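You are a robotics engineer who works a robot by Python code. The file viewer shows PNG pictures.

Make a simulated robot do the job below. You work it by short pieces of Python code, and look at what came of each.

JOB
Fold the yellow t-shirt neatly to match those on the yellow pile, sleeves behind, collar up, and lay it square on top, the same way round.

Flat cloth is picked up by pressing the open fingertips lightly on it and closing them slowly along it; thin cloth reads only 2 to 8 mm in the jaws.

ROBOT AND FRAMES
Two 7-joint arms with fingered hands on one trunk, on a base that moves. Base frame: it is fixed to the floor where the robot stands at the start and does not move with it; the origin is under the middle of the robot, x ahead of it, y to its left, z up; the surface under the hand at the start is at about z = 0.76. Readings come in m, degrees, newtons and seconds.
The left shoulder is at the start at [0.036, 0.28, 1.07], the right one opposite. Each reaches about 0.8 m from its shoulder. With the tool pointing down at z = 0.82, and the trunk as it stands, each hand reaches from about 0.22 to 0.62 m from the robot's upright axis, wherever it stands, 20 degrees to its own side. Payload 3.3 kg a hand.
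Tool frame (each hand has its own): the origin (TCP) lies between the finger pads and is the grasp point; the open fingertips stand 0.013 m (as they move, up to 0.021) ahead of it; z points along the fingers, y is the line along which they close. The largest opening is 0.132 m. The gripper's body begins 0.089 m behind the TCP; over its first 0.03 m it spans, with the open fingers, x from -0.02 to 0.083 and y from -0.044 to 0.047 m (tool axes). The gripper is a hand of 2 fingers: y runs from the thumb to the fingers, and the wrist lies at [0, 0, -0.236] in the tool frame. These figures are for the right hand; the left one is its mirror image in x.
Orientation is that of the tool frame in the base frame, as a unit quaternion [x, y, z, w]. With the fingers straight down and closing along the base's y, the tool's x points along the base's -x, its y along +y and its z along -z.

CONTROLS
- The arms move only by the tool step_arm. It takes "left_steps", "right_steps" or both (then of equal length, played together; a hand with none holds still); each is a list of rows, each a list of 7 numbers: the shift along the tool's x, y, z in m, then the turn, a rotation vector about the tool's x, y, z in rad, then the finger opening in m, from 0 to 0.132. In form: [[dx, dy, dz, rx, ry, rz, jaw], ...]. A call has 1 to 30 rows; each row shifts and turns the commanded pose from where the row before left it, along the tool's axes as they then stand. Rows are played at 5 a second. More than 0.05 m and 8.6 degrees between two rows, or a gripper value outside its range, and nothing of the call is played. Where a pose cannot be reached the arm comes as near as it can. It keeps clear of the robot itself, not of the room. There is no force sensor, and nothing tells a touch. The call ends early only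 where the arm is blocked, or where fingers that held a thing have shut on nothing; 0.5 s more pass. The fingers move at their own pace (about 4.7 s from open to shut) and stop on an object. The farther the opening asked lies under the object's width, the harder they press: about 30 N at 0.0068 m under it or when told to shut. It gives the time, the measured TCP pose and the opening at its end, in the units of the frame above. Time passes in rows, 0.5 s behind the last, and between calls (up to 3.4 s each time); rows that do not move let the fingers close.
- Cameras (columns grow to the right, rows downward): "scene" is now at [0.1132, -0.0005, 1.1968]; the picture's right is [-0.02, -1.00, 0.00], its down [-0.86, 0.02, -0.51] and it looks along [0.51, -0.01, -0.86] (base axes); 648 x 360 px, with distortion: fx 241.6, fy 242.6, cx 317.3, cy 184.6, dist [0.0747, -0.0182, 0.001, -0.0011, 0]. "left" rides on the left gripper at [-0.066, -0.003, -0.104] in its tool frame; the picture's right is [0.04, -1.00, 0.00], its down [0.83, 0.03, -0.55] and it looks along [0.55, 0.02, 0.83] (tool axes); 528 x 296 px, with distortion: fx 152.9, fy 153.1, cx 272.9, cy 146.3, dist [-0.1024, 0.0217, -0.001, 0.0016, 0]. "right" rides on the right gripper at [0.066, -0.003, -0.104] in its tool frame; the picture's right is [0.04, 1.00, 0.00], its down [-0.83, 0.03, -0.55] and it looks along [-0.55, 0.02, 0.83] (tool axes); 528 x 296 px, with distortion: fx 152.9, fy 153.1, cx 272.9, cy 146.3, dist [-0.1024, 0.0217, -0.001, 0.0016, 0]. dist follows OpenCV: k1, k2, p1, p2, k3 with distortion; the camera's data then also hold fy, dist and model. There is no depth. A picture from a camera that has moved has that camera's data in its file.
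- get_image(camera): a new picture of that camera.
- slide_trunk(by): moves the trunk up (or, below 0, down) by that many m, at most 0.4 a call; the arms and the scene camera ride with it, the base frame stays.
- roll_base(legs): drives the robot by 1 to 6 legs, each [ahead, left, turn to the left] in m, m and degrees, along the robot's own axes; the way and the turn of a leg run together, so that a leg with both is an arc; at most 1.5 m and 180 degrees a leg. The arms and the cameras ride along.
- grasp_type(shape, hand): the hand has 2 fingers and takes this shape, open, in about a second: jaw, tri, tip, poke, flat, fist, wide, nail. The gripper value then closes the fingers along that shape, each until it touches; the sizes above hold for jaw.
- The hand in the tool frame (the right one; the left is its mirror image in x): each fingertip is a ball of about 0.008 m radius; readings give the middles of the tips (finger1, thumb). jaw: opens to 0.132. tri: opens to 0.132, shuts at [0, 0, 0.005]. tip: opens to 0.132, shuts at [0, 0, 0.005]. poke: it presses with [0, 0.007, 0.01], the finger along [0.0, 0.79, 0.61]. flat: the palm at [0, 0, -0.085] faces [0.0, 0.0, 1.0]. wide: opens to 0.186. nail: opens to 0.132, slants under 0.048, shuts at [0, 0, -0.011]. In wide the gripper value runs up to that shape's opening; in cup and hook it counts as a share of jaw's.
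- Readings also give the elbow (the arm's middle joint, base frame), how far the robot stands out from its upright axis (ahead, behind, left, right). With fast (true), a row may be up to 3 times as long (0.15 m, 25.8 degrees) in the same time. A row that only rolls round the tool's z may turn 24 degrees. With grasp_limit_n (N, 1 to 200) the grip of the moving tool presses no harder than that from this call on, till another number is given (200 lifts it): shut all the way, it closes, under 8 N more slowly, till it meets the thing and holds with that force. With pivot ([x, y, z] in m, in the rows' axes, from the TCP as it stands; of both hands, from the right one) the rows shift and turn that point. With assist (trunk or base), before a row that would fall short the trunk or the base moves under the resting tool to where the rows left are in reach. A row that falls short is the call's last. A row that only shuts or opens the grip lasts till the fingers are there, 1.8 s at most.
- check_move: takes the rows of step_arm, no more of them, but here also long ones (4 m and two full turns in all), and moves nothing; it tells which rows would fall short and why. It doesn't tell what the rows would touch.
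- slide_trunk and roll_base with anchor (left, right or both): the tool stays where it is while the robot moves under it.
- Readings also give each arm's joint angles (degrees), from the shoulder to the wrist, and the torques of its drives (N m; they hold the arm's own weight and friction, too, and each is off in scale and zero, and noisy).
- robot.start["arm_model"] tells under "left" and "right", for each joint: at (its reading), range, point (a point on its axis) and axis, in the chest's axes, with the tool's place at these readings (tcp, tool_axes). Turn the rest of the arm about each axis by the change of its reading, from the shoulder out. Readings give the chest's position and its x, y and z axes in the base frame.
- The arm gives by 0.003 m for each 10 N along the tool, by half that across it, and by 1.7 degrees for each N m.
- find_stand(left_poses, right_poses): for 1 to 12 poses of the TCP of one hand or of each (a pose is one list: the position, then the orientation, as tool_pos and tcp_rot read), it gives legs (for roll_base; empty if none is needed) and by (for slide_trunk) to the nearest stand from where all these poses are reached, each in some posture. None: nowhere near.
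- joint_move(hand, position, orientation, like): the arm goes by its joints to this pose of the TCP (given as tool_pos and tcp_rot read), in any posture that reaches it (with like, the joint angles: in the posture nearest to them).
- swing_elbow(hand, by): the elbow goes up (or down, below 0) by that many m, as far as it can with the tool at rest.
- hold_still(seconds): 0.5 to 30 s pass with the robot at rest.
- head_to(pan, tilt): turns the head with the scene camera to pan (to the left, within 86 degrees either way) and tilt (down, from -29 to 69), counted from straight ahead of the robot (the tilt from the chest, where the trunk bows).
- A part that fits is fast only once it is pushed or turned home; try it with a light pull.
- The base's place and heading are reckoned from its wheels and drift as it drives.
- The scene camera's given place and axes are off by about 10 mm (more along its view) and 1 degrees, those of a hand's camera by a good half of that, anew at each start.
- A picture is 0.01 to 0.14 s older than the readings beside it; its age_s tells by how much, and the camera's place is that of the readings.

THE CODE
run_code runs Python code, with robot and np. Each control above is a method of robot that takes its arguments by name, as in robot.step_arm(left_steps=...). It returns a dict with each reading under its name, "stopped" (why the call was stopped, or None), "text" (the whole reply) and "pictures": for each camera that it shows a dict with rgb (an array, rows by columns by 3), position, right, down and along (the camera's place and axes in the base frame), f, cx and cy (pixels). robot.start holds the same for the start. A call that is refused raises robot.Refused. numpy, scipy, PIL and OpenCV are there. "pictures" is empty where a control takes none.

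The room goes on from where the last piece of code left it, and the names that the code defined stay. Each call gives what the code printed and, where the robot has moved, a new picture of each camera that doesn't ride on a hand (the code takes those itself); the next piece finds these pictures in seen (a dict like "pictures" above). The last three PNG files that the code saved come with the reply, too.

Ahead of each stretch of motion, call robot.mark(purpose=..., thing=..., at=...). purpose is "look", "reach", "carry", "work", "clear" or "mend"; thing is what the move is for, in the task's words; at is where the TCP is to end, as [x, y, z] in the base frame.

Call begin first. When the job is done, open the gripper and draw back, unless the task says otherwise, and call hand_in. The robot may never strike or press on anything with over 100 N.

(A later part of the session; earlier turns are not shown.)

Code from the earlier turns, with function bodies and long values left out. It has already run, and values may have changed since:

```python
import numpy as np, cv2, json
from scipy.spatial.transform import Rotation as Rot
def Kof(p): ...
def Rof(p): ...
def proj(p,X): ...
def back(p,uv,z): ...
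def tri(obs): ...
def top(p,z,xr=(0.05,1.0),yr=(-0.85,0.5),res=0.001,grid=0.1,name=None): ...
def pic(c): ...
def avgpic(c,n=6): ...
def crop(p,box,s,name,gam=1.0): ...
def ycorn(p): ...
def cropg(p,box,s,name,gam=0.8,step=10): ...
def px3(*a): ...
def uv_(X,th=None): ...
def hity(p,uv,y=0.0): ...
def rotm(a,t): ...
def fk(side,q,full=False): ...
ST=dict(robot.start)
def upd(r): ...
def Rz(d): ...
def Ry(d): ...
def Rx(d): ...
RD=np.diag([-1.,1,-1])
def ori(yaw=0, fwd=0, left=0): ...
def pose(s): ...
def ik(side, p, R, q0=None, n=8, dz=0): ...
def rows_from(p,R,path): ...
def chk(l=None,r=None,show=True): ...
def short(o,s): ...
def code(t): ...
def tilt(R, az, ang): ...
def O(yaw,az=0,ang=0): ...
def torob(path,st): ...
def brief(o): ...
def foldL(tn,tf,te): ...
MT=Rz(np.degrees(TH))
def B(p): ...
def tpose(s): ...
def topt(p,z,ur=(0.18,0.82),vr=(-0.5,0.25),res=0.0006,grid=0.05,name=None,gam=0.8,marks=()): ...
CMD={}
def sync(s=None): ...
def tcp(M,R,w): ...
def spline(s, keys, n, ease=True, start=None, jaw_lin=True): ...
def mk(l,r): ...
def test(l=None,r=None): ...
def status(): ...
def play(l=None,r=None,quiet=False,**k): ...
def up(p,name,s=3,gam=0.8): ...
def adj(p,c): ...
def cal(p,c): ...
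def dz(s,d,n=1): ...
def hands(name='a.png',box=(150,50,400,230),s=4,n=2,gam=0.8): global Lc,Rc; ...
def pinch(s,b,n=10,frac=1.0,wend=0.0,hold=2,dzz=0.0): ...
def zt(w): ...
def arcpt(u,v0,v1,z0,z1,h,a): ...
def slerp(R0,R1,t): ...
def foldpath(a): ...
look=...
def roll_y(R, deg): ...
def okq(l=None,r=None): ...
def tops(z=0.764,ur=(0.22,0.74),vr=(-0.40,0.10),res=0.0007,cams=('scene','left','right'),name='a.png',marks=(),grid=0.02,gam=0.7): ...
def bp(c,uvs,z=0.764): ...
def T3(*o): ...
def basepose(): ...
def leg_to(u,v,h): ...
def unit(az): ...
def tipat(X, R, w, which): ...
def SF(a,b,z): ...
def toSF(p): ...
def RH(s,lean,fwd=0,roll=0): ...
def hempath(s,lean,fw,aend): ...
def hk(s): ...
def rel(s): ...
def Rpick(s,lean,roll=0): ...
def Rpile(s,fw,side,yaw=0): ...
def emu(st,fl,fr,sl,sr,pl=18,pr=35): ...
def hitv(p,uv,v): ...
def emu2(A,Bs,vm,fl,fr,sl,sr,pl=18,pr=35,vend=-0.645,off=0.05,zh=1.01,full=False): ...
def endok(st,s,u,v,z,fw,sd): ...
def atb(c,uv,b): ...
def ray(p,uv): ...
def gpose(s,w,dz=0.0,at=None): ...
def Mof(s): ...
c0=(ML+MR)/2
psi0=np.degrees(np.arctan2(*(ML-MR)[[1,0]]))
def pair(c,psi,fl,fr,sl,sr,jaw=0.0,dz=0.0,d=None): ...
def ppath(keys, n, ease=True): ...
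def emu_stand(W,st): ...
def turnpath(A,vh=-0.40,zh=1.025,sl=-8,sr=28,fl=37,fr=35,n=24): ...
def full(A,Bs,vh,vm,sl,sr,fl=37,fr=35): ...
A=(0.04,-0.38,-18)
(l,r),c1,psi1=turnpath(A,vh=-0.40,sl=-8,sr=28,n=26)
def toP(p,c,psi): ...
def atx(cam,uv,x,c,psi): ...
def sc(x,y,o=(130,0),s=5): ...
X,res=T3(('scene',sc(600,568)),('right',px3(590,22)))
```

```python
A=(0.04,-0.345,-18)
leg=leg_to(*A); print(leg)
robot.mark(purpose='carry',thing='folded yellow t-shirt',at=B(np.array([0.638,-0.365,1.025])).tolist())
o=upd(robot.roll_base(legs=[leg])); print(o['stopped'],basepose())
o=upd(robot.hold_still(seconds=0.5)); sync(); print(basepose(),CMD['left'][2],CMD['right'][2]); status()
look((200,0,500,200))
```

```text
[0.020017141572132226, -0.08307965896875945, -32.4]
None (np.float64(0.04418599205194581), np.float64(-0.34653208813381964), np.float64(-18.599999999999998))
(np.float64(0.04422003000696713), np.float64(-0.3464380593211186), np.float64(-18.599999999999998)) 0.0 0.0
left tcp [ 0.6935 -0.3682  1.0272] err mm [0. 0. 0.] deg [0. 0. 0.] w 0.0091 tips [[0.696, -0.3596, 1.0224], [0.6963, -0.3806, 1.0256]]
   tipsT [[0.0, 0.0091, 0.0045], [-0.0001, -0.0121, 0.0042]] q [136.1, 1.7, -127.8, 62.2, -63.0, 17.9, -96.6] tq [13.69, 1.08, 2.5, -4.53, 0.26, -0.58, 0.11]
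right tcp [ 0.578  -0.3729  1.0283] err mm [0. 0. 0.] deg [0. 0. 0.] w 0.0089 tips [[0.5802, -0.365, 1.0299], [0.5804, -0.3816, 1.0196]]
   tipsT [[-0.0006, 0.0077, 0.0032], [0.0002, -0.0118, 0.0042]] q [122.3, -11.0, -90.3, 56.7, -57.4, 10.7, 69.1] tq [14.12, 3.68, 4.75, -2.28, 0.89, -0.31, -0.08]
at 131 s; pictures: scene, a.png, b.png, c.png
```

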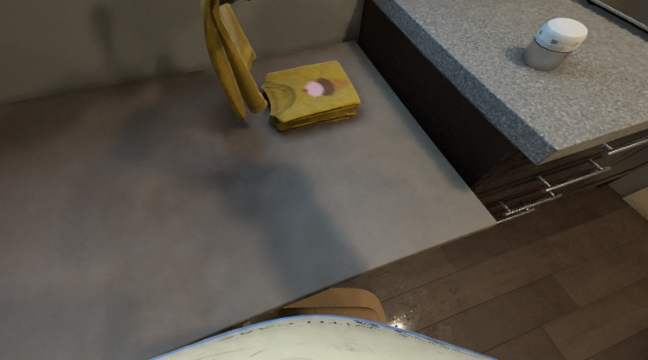

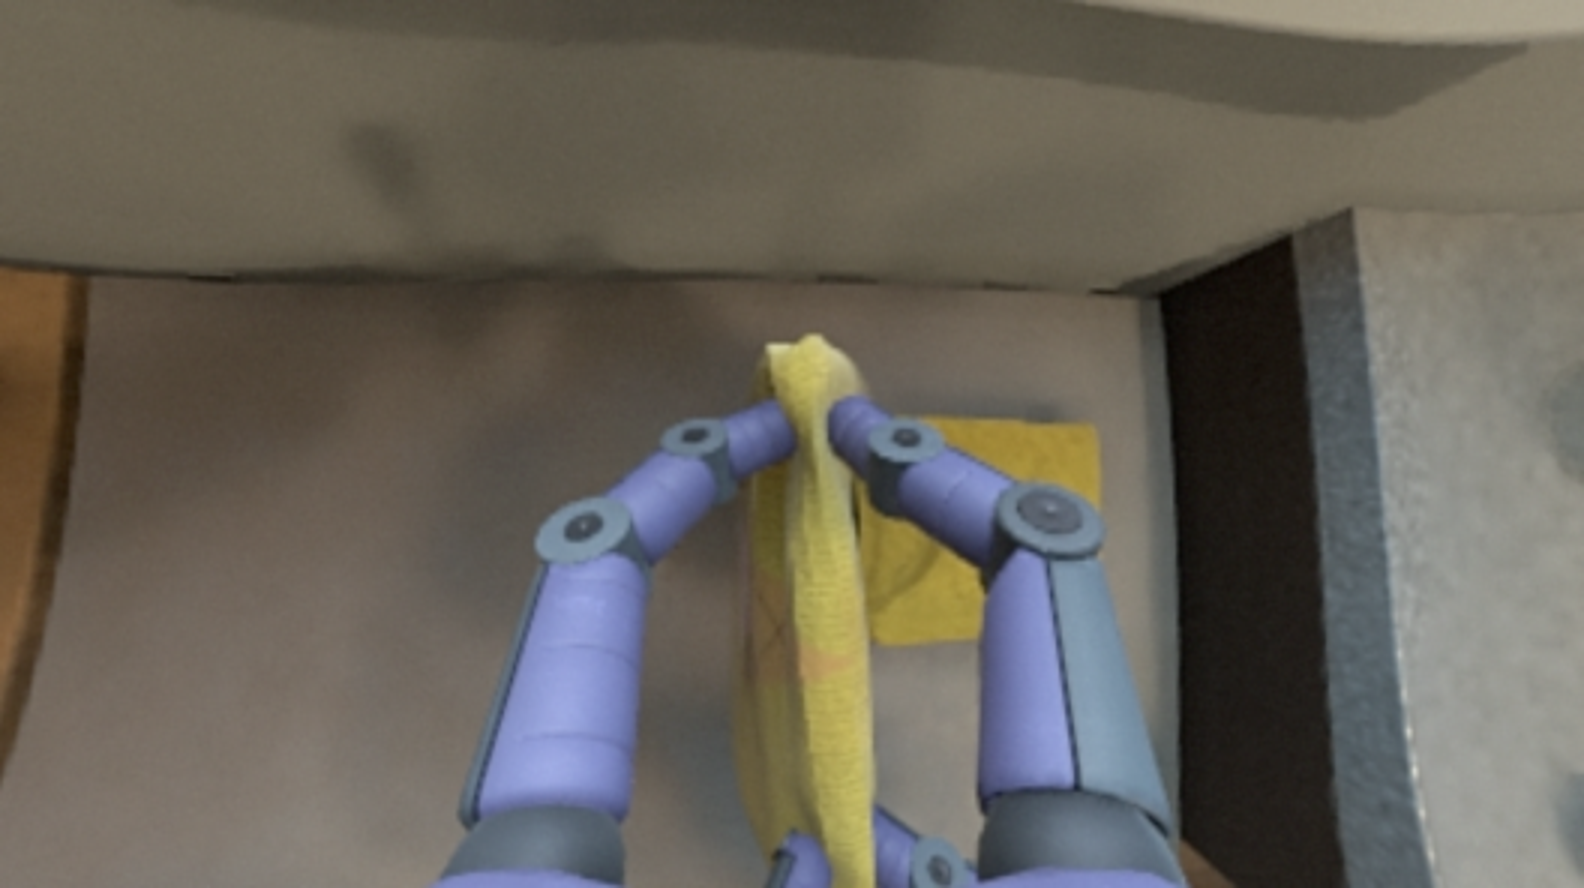

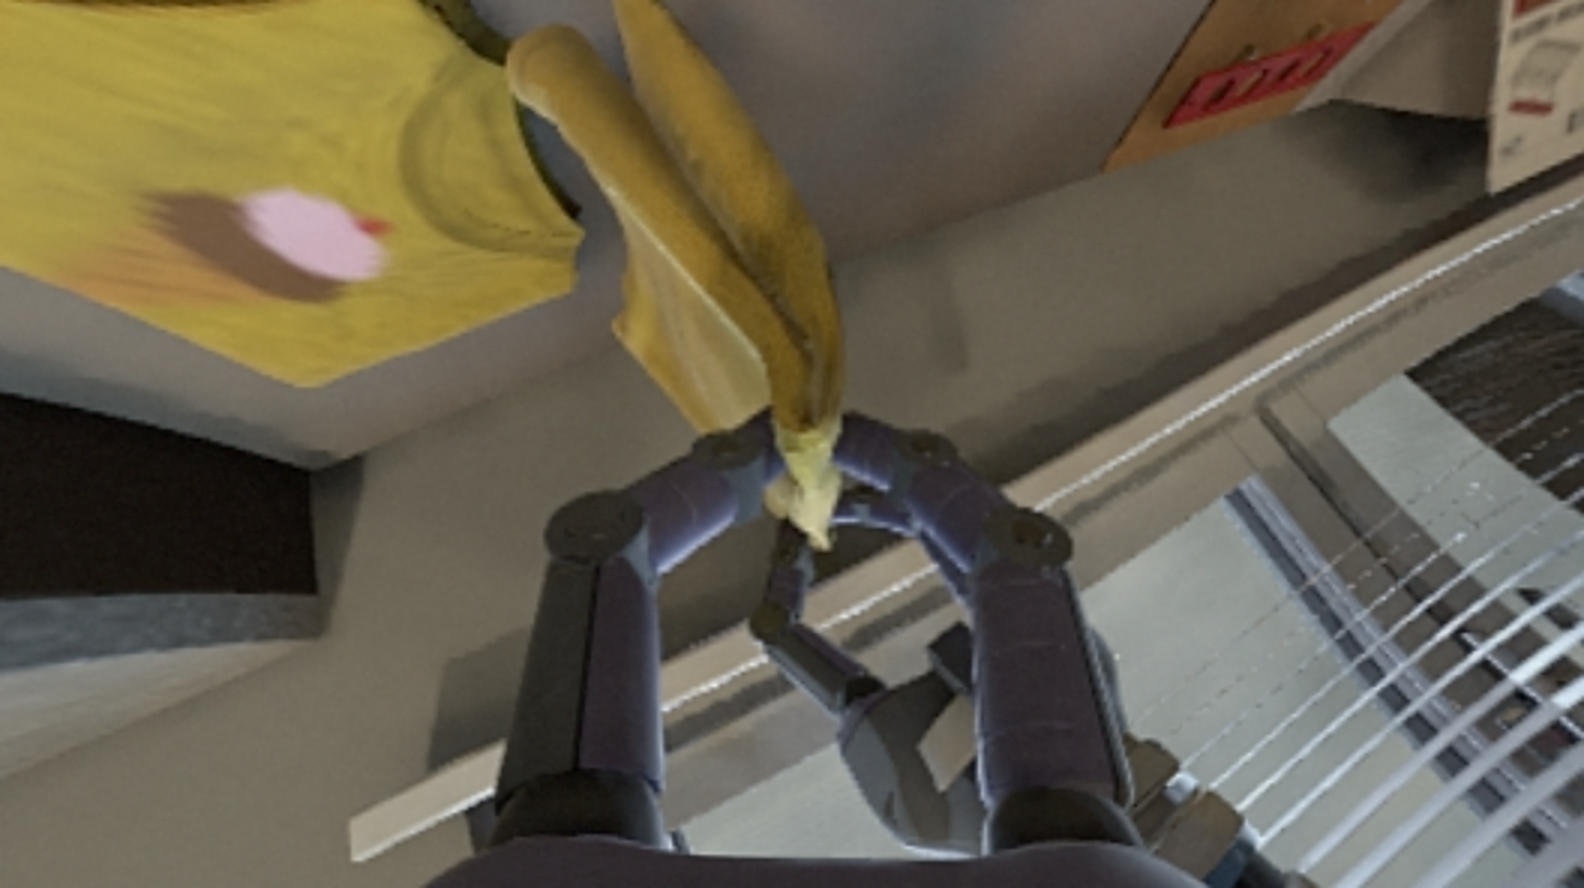

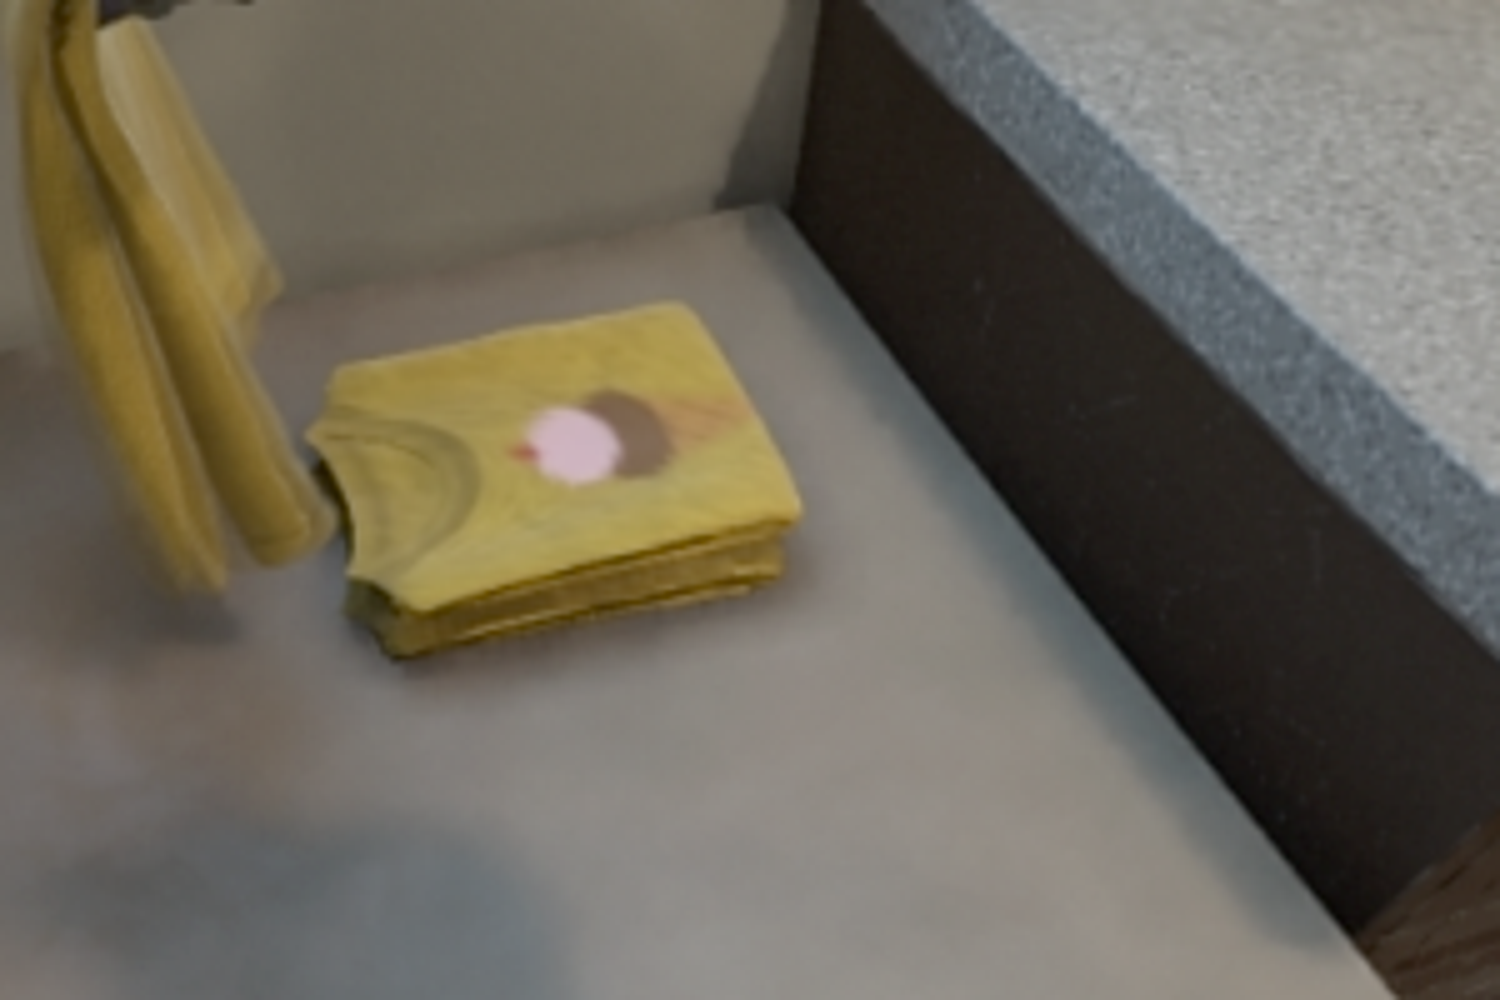

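```python
look((200,0,500,200))
s2=lambda x,y: sc(x,y,(200,0),5)
print('cherry',T3(('scene',s2(523,453)),('right',px3(374,227))))
print('pink',T3(('scene',s2(573,446)),('right',px3(310,235))))
print('far neck',T3(('scene',s2(306,433)),('right',px3(583,232))))
print('far shoulder',T3(('scene',s2(336,368)),('right',px3(575,290))))
print('far fold corner',T3(('scene',s2(682,304)),('right',px3(303,386)),('left',px3(1094,426))))
print('near shoulder',T3(('scene',s2(415,610)),('left',px3(878,643))))
tops(z=0.798,ur=(0.48,0.80),vr=(-0.68,-0.34),res=0.0006,cams=('scene','left','right'),name='a.png')
```

```text
cherry (array([ 0.634 , -0.5205,  0.7926]), array([0.0003, 0.0003]))
pink (array([ 0.6232, -0.5433,  0.7995]), array([0.0003, 0.0003]))
far neck (array([ 0.6826, -0.4229,  0.7918]), array([0.001, 0.001]))
far shoulder (array([ 0.729 , -0.4485,  0.7899]), array([0.0016, 0.0016]))
far fold corner (array([ 0.7167, -0.6374,  0.7937]), array([0.0002, 0.001 , 0.0009]))
near shoulder (array([ 0.5476, -0.4424,  0.7955]), array([0.0001, 0.0001]))
at 131 s; pictures: b.png, c.png, a.png
```

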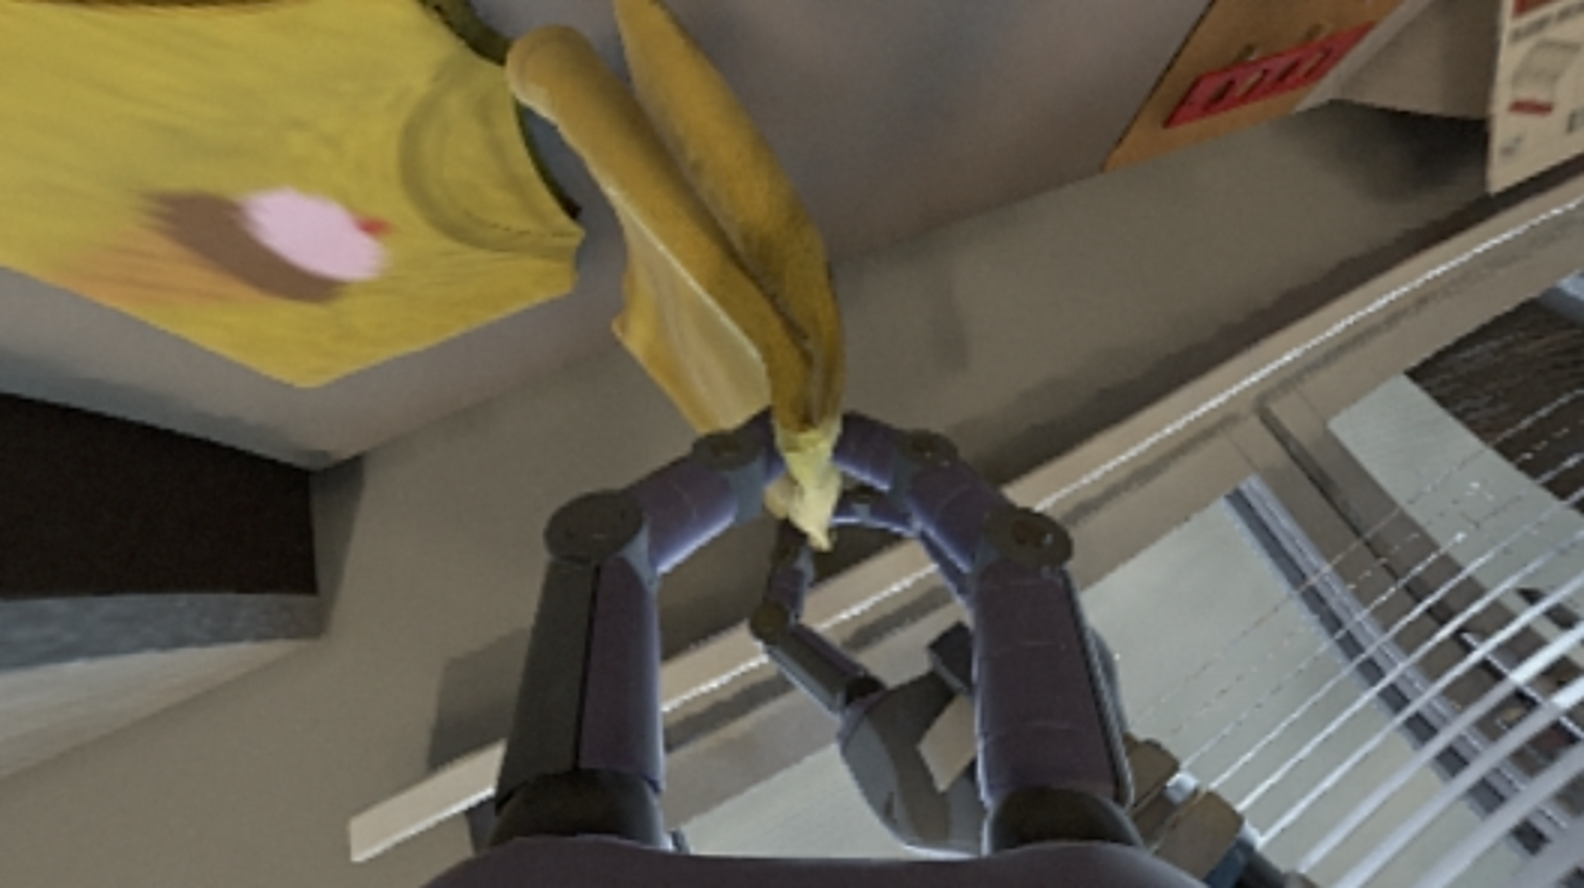

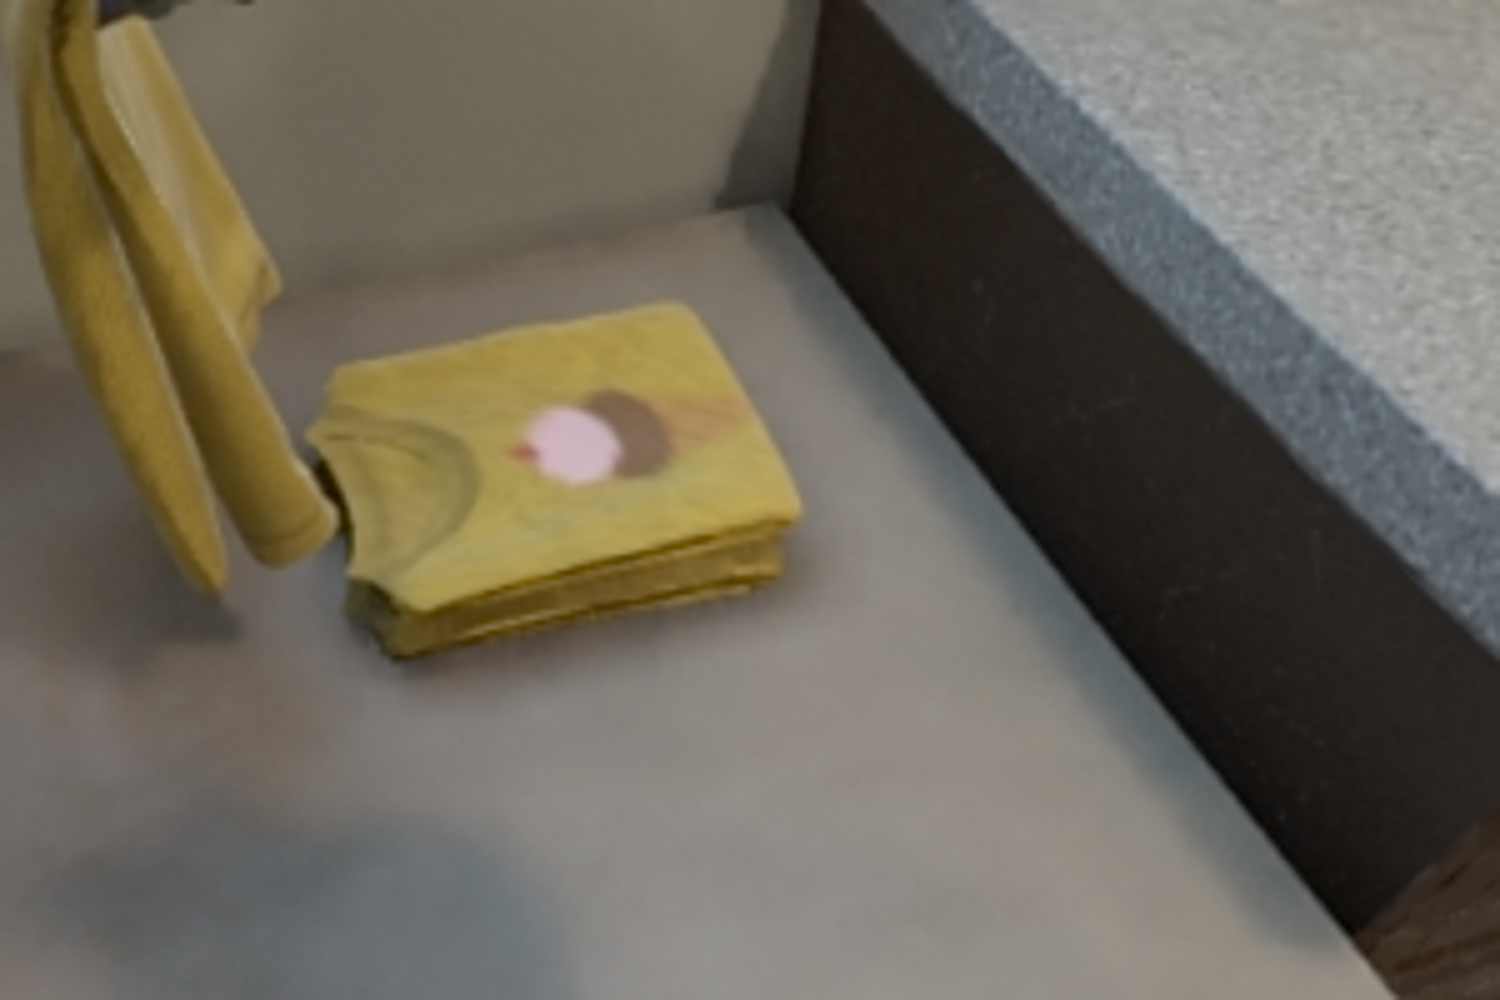

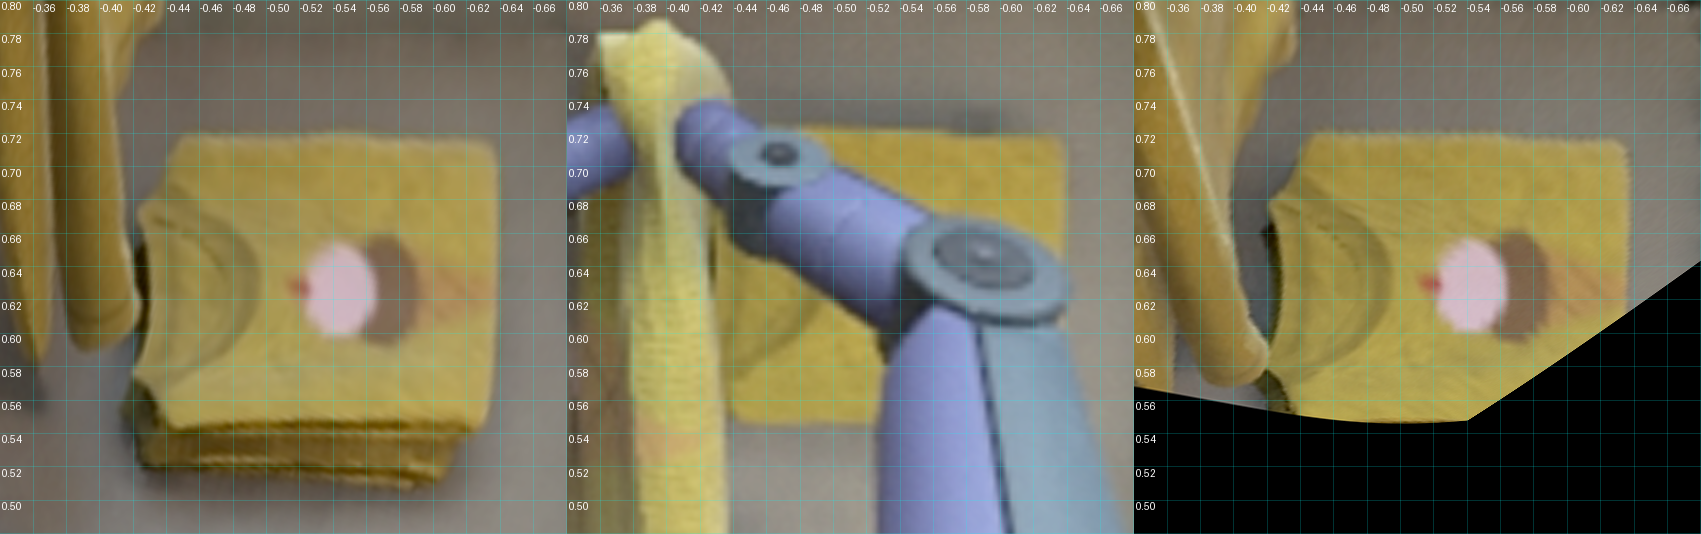

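```python
ML,MR=Mof('left'),Mof('right'); cA=(ML+MR)/2; psiA=np.degrees(np.arctan2(*(ML-MR)[[1,0]])); print(cA,psiA,np.linalg.norm(ML-MR),ML-MR)
UC=0.630; PS=-1.2
def segA(vm,zm,sl,sr,n=12):
    keys=[(0,*cA,psiA,37,35,-8,28,0,0),(0.3,UC,-0.386,0.991,PS,37,35,-9,28,0,0),(0.5,UC,-0.412,0.987,PS,37,35,-11,29,0,0),(0.72,UC,-0.442,0.982,PS,37,35,-14,31,0,0),(1,UC,vm,zm,PS,37,35,sl,sr,0,0)]
    return ppath(keys,n)
def segBcheck(Bs,vm,zm,sl,sr,el=(-5,-10),er=(20,15)):
    SB=[pair((UC,vm,zm),PS,37,35,sl,sr),pair((UC,-0.56,0.895),PS,37,35,(sl+el[0])/2,(sr+er[0])/2),pair((UC,-0.612,0.82),PS,37,35,el[0],er[0]),pair((UC,-0.645,0.826),PS,37,35,el[1],er[1],0.03)]
    return emu_stand([q['left'] for q in SB],Bs),emu_stand([q['right'] for q in SB],Bs)
for vm,zm,sl,sr,Bs,el in [(-0.478,0.966,-18,32,(0.042,-0.470,-18.6),(-8,-15)),(-0.478,0.966,-18,32,(0.042,-0.478,-18.6),(-6,-14)),(-0.485,0.962,-20,33,(0.042,-0.478,-18.6),(-6,-14)),(-0.49,0.958,-22,34,(0.042,-0.485,-18.6),(-5,-12)),(-0.49,0.958,-22,32,(0.042,-0.475,-18.6),(-8,-15))]:
    l,r=segA(vm,zm,sl,sr); l2,r2=segBcheck(Bs,vm,zm,sl,sr,el)
    print(vm,sl,sr,Bs,brief(robot.check_move(**mk(l+l2,r+r2))))
```

```text
[ 0.63806978 -0.36996348  1.02472351] 1.3394743642475524 0.11567359080678251 [ 0.11563379  0.00270381 -0.00137646]
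-0.478 -18 32 (0.042, -0.47, -18.6) {'left': "row 15 (row 15: the arm would meet the robot's body; short by 0.011 m and 1.0 degrees; the last", 'right': 'ok'}
-0.478 -18 32 (0.042, -0.478, -18.6) {'left': "row 15 (row 15: the arm would meet the robot's body; short by 0.011 m and 1.0 degrees; the last", 'right': 'ok'}
-0.485 -20 33 (0.042, -0.478, -18.6) {'left': "row 15 (row 15: the arm would meet the robot's body; short by 0.011 m and 1.0 degrees; the last", 'right': 'ok'}
-0.49 -22 34 (0.042, -0.485, -18.6) {'left': "row 15 (row 15: the arm would meet the robot's body; short by 0.007 m and 1.0 degrees; the last", 'right': 'ok'}
-0.49 -22 32 (0.042, -0.475, -18.6) {'left': "row 15 (row 15: the arm would meet the robot's body; short by 0.004 m and 0.0 degrees; the last", 'right': 'ok'}
at 131 s; pictures: scene
```

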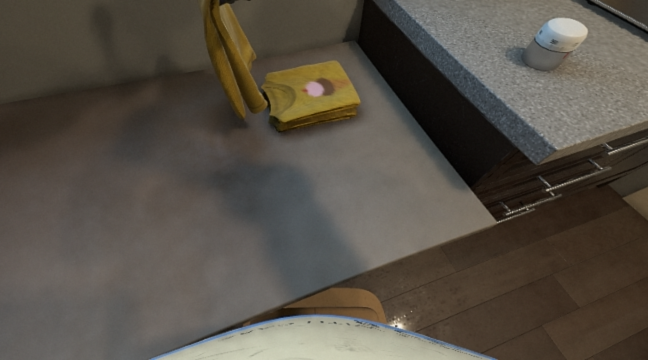

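```python
vm,zm,sl,sr=-0.485,0.962,-20,33; Bs=(0.042,-0.485,-18.6)
l,r=segA(vm,zm,sl,sr); l2,r2=segBcheck(Bs,vm,zm,sl,sr,(-9,-14))
print(brief(robot.check_move(**mk(l+l2,r+r2))))
print([ ((a[0]+b[0])/2).round(3).tolist() for a,b in zip(l,r)])
if test(l[:7],r[:7]):
    robot.mark(purpose='carry',thing='folded yellow t-shirt onto the yellow pile',at=B(np.array([UC,-0.612,0.82])).tolist())
    play(l[:7],r[:7])
    Sc=avgpic('scene',2);Rc=avgpic('right',2);Lc=avgpic('left',2)
    crop(Sc,(200,0,400,150),7,'c.png',0.7); crop(Rc,(120,0,360,200),6,'b.png',0.8)
```

```text
{'left': 'ok', 'right': 'ok'}
[[0.634, -0.371, 1.02], [0.631, -0.374, 1.011], [0.629, -0.379, 1.001], [0.628, -0.386, 0.994], [0.628, -0.397, 0.992], [0.628, -0.412, 0.99], [0.628, -0.427, 0.988], [0.628, -0.441, 0.985], [0.628, -0.455, 0.981], [0.628, -0.468, 0.975], [0.628, -0.478, 0.969], [0.628, -0.485, 0.965]]
left_steps 7 max step 0.0155 1.3
right_steps 7 max step 0.0156 0.9
['every row is in reach']
t 133.0 chest [0.1782, -0.3092, 1.0702]
left tcp [ 0.6846 -0.4272  0.988 ] err mm [-0.2 -0.4 -0. ] deg [ 0.2 -0.   0.2] w 0.0091 tips [[0.6874, -0.4191, 0.9826], [0.6869, -0.4398, 0.9873]]
   tipsT [[0.0, 0.0091, 0.0045], [-0.0001, -0.0121, 0.0042]] q [130.2, -1.6, -124.7, 61.6, -58.6, 12.4, -91.2] tq [14.57, 1.85, 2.49, -4.15, 0.38, -0.62, 0.13]
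right tcp [ 0.5698 -0.4274  0.9871] err mm [-0.8 -0.6 -0.6] deg [0.2 0.1 0.1] w 0.0089 tips [[0.5722, -0.4196, 0.989], [0.5718, -0.4358, 0.9781]]
   tipsT [[-0.0006, 0.0077, 0.0032], [0.0002, -0.0118, 0.0042]] q [114.8, 2.3, -88.5, 74.6, -55.8, 1.2, 71.4] tq [15.3, 2.05, 5.95, -1.64, 0.84, -0.25, -0.04]
at 134 s; pictures: scene, c.png, b.png
```

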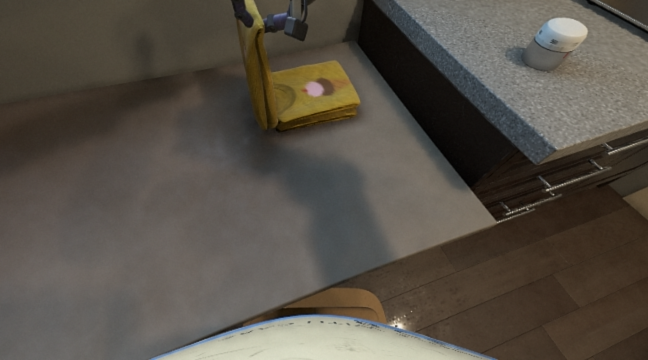

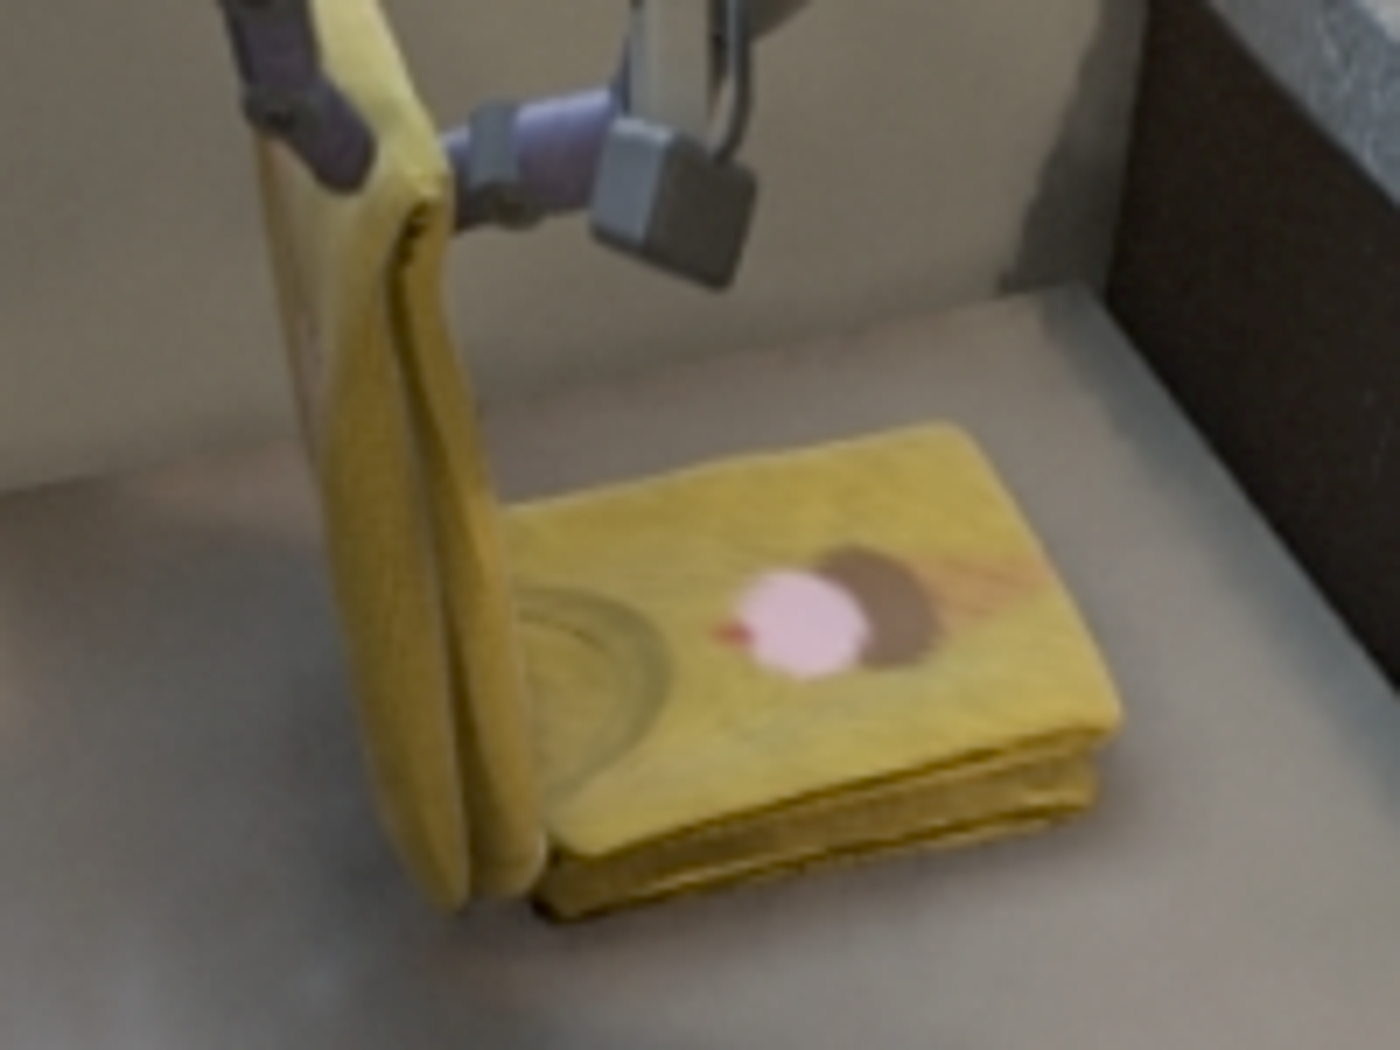

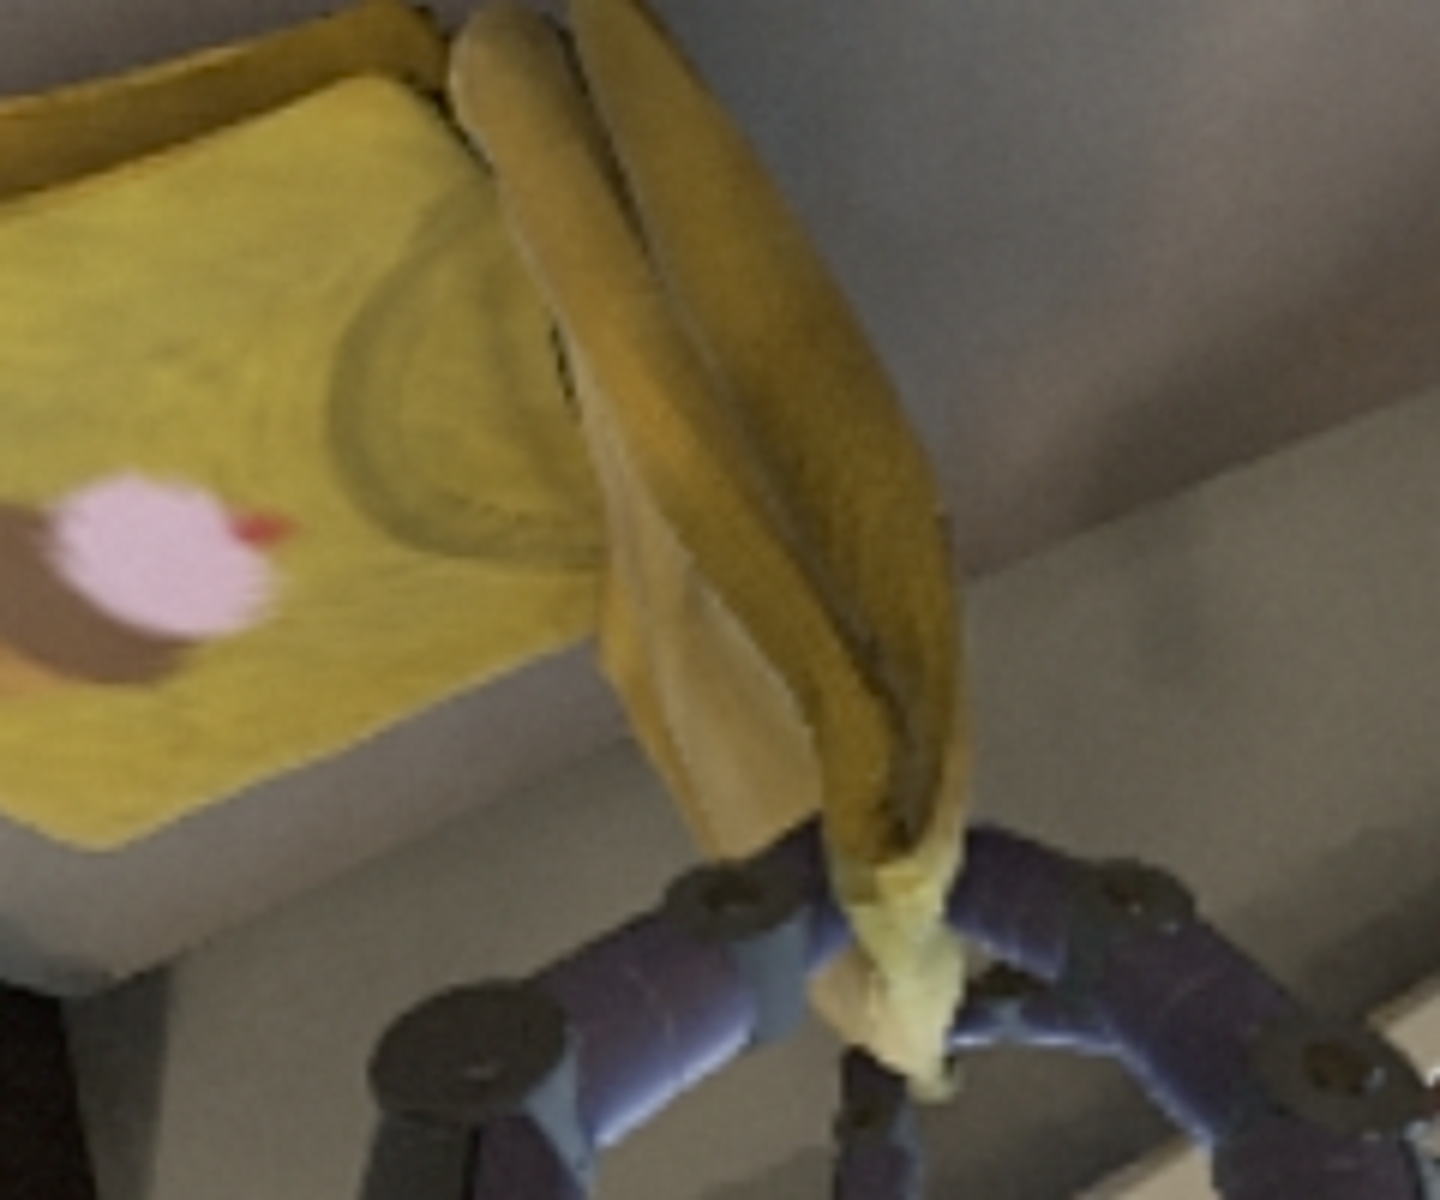

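```python
play(l[7:],r[7:])
Sc=avgpic('scene',2);Rc=avgpic('right',2);Lc=avgpic('left',2)
crop(Sc,(200,0,400,150),7,'c.png',0.7); crop(Rc,(120,0,360,200),6,'b.png',0.8)
```

```text
t 136.5 chest [0.1782, -0.3094, 1.0702]
left tcp [ 0.6845 -0.4853  0.9648] err mm [-0.3 -0.2 -0.2] deg [ 0.2  0.1 -0.1] w 0.0091 tips [[0.6874, -0.478, 0.9583], [0.6868, -0.4978, 0.9658]]
   tipsT [[0.0, 0.0091, 0.0045], [-0.0001, -0.0121, 0.0042]] q [124.0, -5.8, -122.7, 55.0, -53.1, 9.4, -87.4] tq [14.85, 1.66, 2.52, -3.99, 0.48, -0.55, 0.13]
right tcp [ 0.5706 -0.4857  0.9649] err mm [ 0.1 -0.2  0.2] deg [-0.  -0.1  0.1] w 0.0089 tips [[0.5731, -0.4781, 0.9672], [0.5727, -0.4937, 0.9555]]
   tipsT [[-0.0006, 0.0077, 0.0032], [0.0002, -0.0118, 0.0042]] q [109.4, 13.7, -88.2, 81.4, -52.2, 0.7, 66.3] tq [14.91, 1.2, 6.53, -1.25, 1.01, -0.33, -0.04]
at 137 s; pictures: scene, c.png, b.png
```

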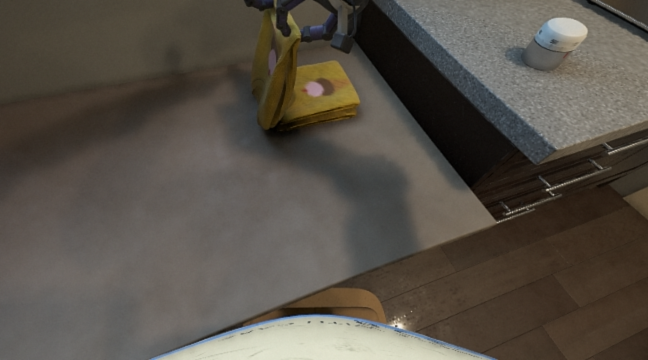

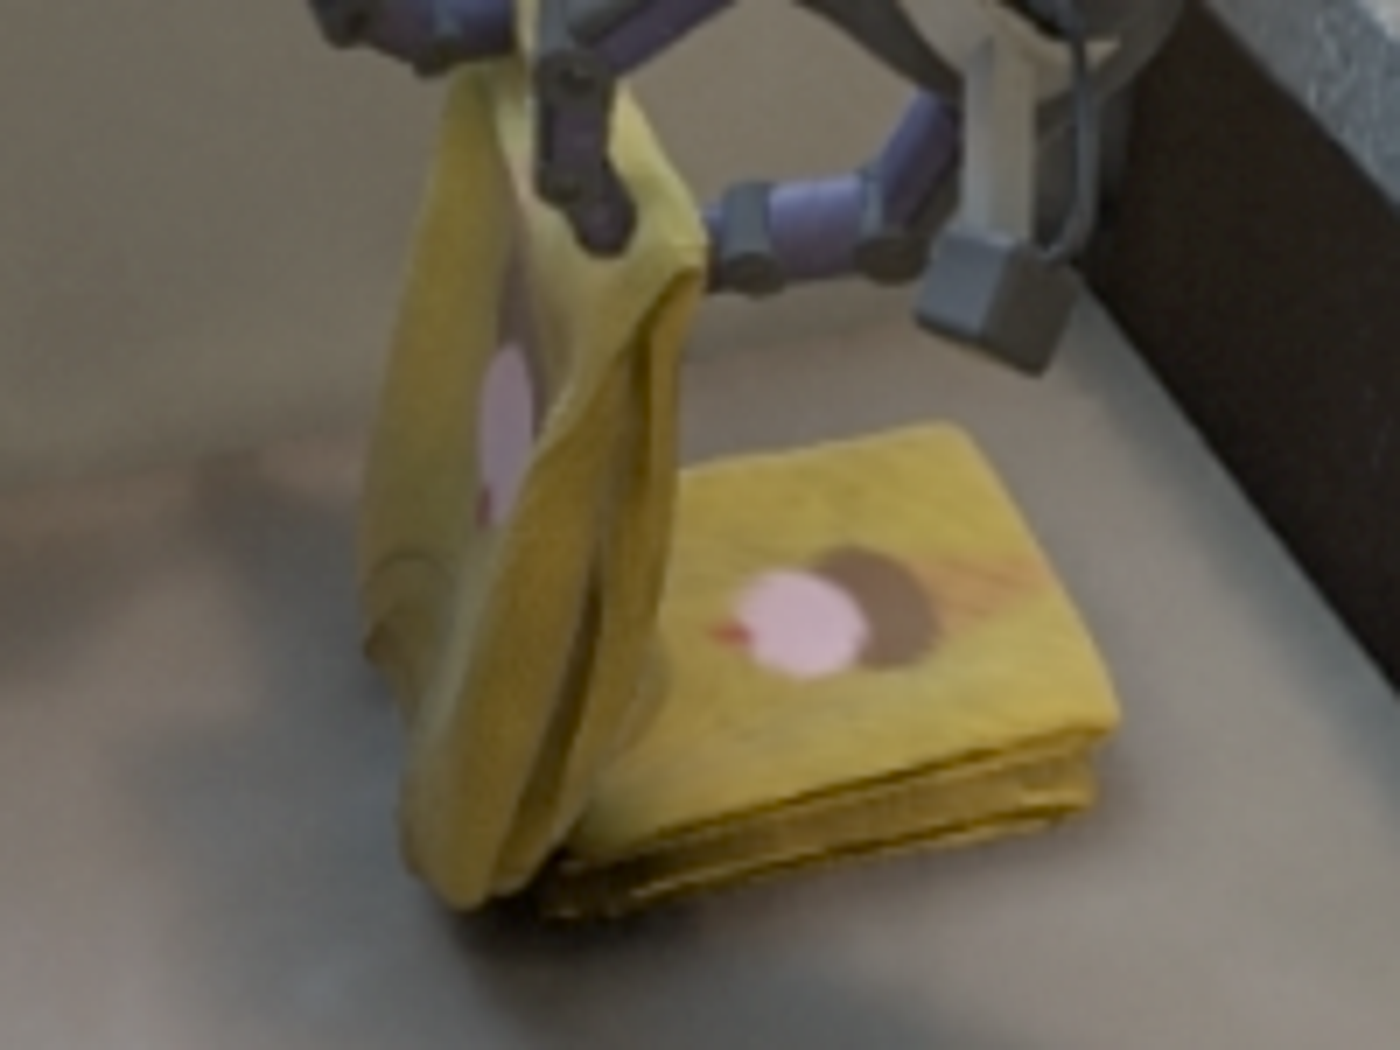

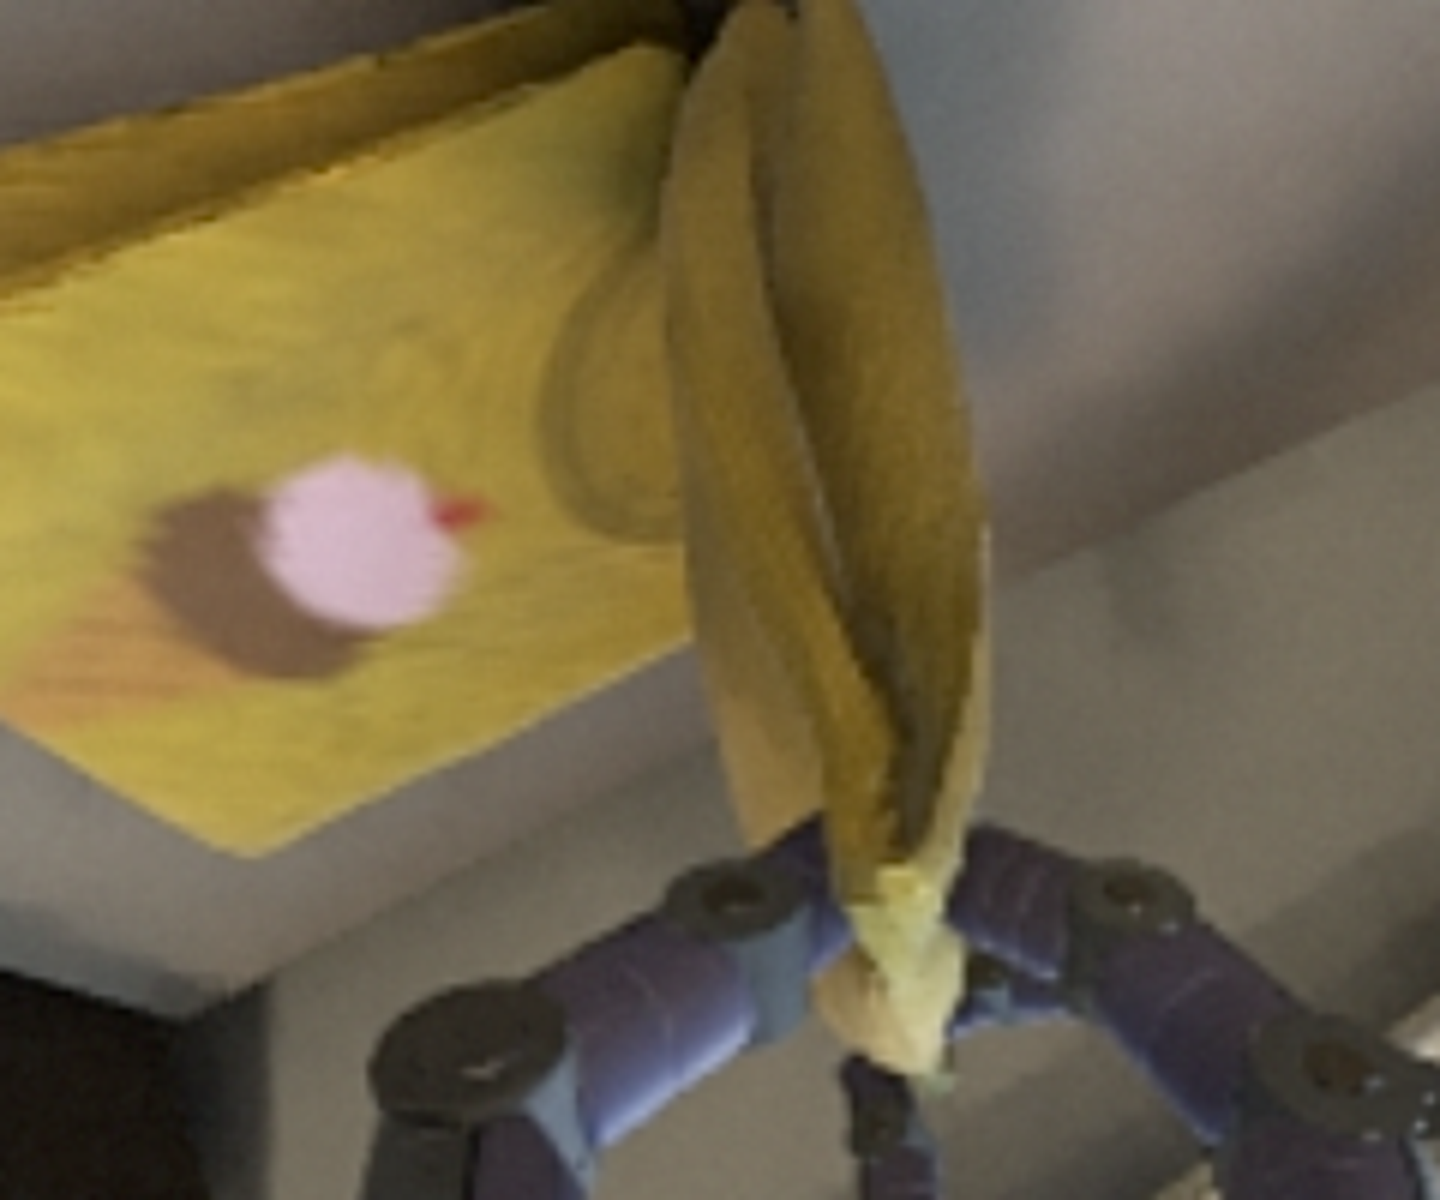

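```python
AM=robot.start['arm_model']
def fk(s,q):
    m=AM[s]; R=np.eye(3); t=np.zeros(3); pts=[]
    for i in range(7):
        p=np.array(m['point'][i]); a=np.array(m['axis'][i]); pts.append(R@p+t)
        Ri=Rot.from_rotvec(a/np.linalg.norm(a)*np.radians(q[i]-m['at'][i])).as_matrix()
        t=R@(p-Ri@p)+t; R=R@Ri
    pts.append(R@np.array(m['tcp'])+t)
    C=np.array(ST['chest axes']).T; c=np.array(ST['chest position'])
    return np.array([MT.T@(C@p+c) for p in pts])
print(fk('right',ST['right_joint angles']).round(3), MT.T@np.array(ST['right_elbow']))
print((fk('right',[122.3,-11,-90.3,56.7,-57.4,10.7,69.1])+[0,-0.139,0]).round(3))
print(leg_to(*Bs), ST['stands out'])
s1=lambda x,y: np.array([x,y],float)
print('counter corner',bp('scene',[s1(538,163)],0.91),'cup base',bp('scene',[s1(545,62)],0.91),'cab',bp('scene',[s1(497,224)],0.762))
```

```text
[[ 0.009 -0.561  1.069]
 [-0.011 -0.623  1.069]
 [ 0.06  -0.669  1.091]
 [ 0.24  -0.751  1.145]
 [ 0.386 -0.618  1.177]
 [ 0.429 -0.588  1.129]
 [ 0.461 -0.565  1.091]
 [ 0.567 -0.486  0.967]] [ 0.23928184 -0.74918169  1.146     ]
[[ 0.009 -0.7    1.069]
 [-0.011 -0.762  1.069]
 [ 0.066 -0.771  1.109]
 [ 0.25  -0.762  1.2  ]
 [ 0.39  -0.627  1.247]
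 [ 0.44  -0.607  1.201]
 [ 0.471 -0.585  1.162]
 [ 0.575 -0.513  1.031]]
[0.042089277850702066, -0.13213270370364144, -3.552713678800501e-15] [0.67, 0.3, 0.34, 0.38]
counter corner [[ 0.2378 -0.7366  0.91  ]] cup base [[ 0.4116 -0.9131  0.91  ]] cab [[ 0.2    -0.7528  0.762 ]]
at 137 s; pictures: none, as the robot has not moved
```

```python
before={s:CMD[s] for s in CMD}
o=upd(robot.roll_base(legs=[leg_to(*Bs)],anchor='both')); print(o['stopped'],basepose())
o=upd(robot.hold_still(seconds=0.5)); sync(); print(basepose()); status()
for s in before: print(s,((CMD[s][0]-before[s][0])*1000).round(1),np.degrees(Rot.from_matrix(CMD[s][1]@before[s][1].T).as_rotvec()).round(1))
print(fk('right',ST['right_joint angles']).round(3))
look((140,0,400,170))
```

```text
None (np.float64(0.03759878733989929), np.float64(-0.487826917246854), np.float64(-18.5))
(np.float64(0.03763282529492061), np.float64(-0.48773288843415297), np.float64(-18.5))
left tcp [ 0.6827 -0.4892  0.9644] err mm [0. 0. 0.] deg [0. 0. 0.] w 0.0091 tips [[0.6856, -0.4819, 0.9579], [0.6849, -0.5017, 0.9654]]
   tipsT [[0.0, 0.0091, 0.0045], [-0.0001, -0.0121, 0.0042]] q [131.2, 22.6, -121.6, 88.1, -52.3, -1.1, -88.8] tq [13.32, -1.45, 4.52, -3.43, 0.47, -0.55, 0.1]
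right tcp [ 0.5683 -0.4893  0.9649] err mm [0. 0. 0.] deg [0. 0. 0.] w 0.0089 tips [[0.5708, -0.4816, 0.9672], [0.5704, -0.4973, 0.9555]]
   tipsT [[-0.0006, 0.0077, 0.0032], [0.0002, -0.0118, 0.0042]] q [111.3, -9.5, -88.1, 67.0, -52.8, -3.9, 74.0] tq [14.23, 2.79, 5.79, -1.35, 0.92, -0.36, -0.06]
left [-2.1 -4.1 -0.6] [ 0.1  0.1 -0.4]
right [-2.2 -3.7  0.2] [-0.1 -0.1 -0.2]
[[ 0.004 -0.701  1.069]
 [-0.017 -0.764  1.069]
 [ 0.066 -0.776  1.094]
 [ 0.263 -0.778  1.152]
 [ 0.388 -0.624  1.179]
 [ 0.426 -0.591  1.129]
 [ 0.458 -0.567  1.092]
 [ 0.565 -0.489  0.968]]
at 141 s; pictures: scene, a.png, b.png, c.png
```

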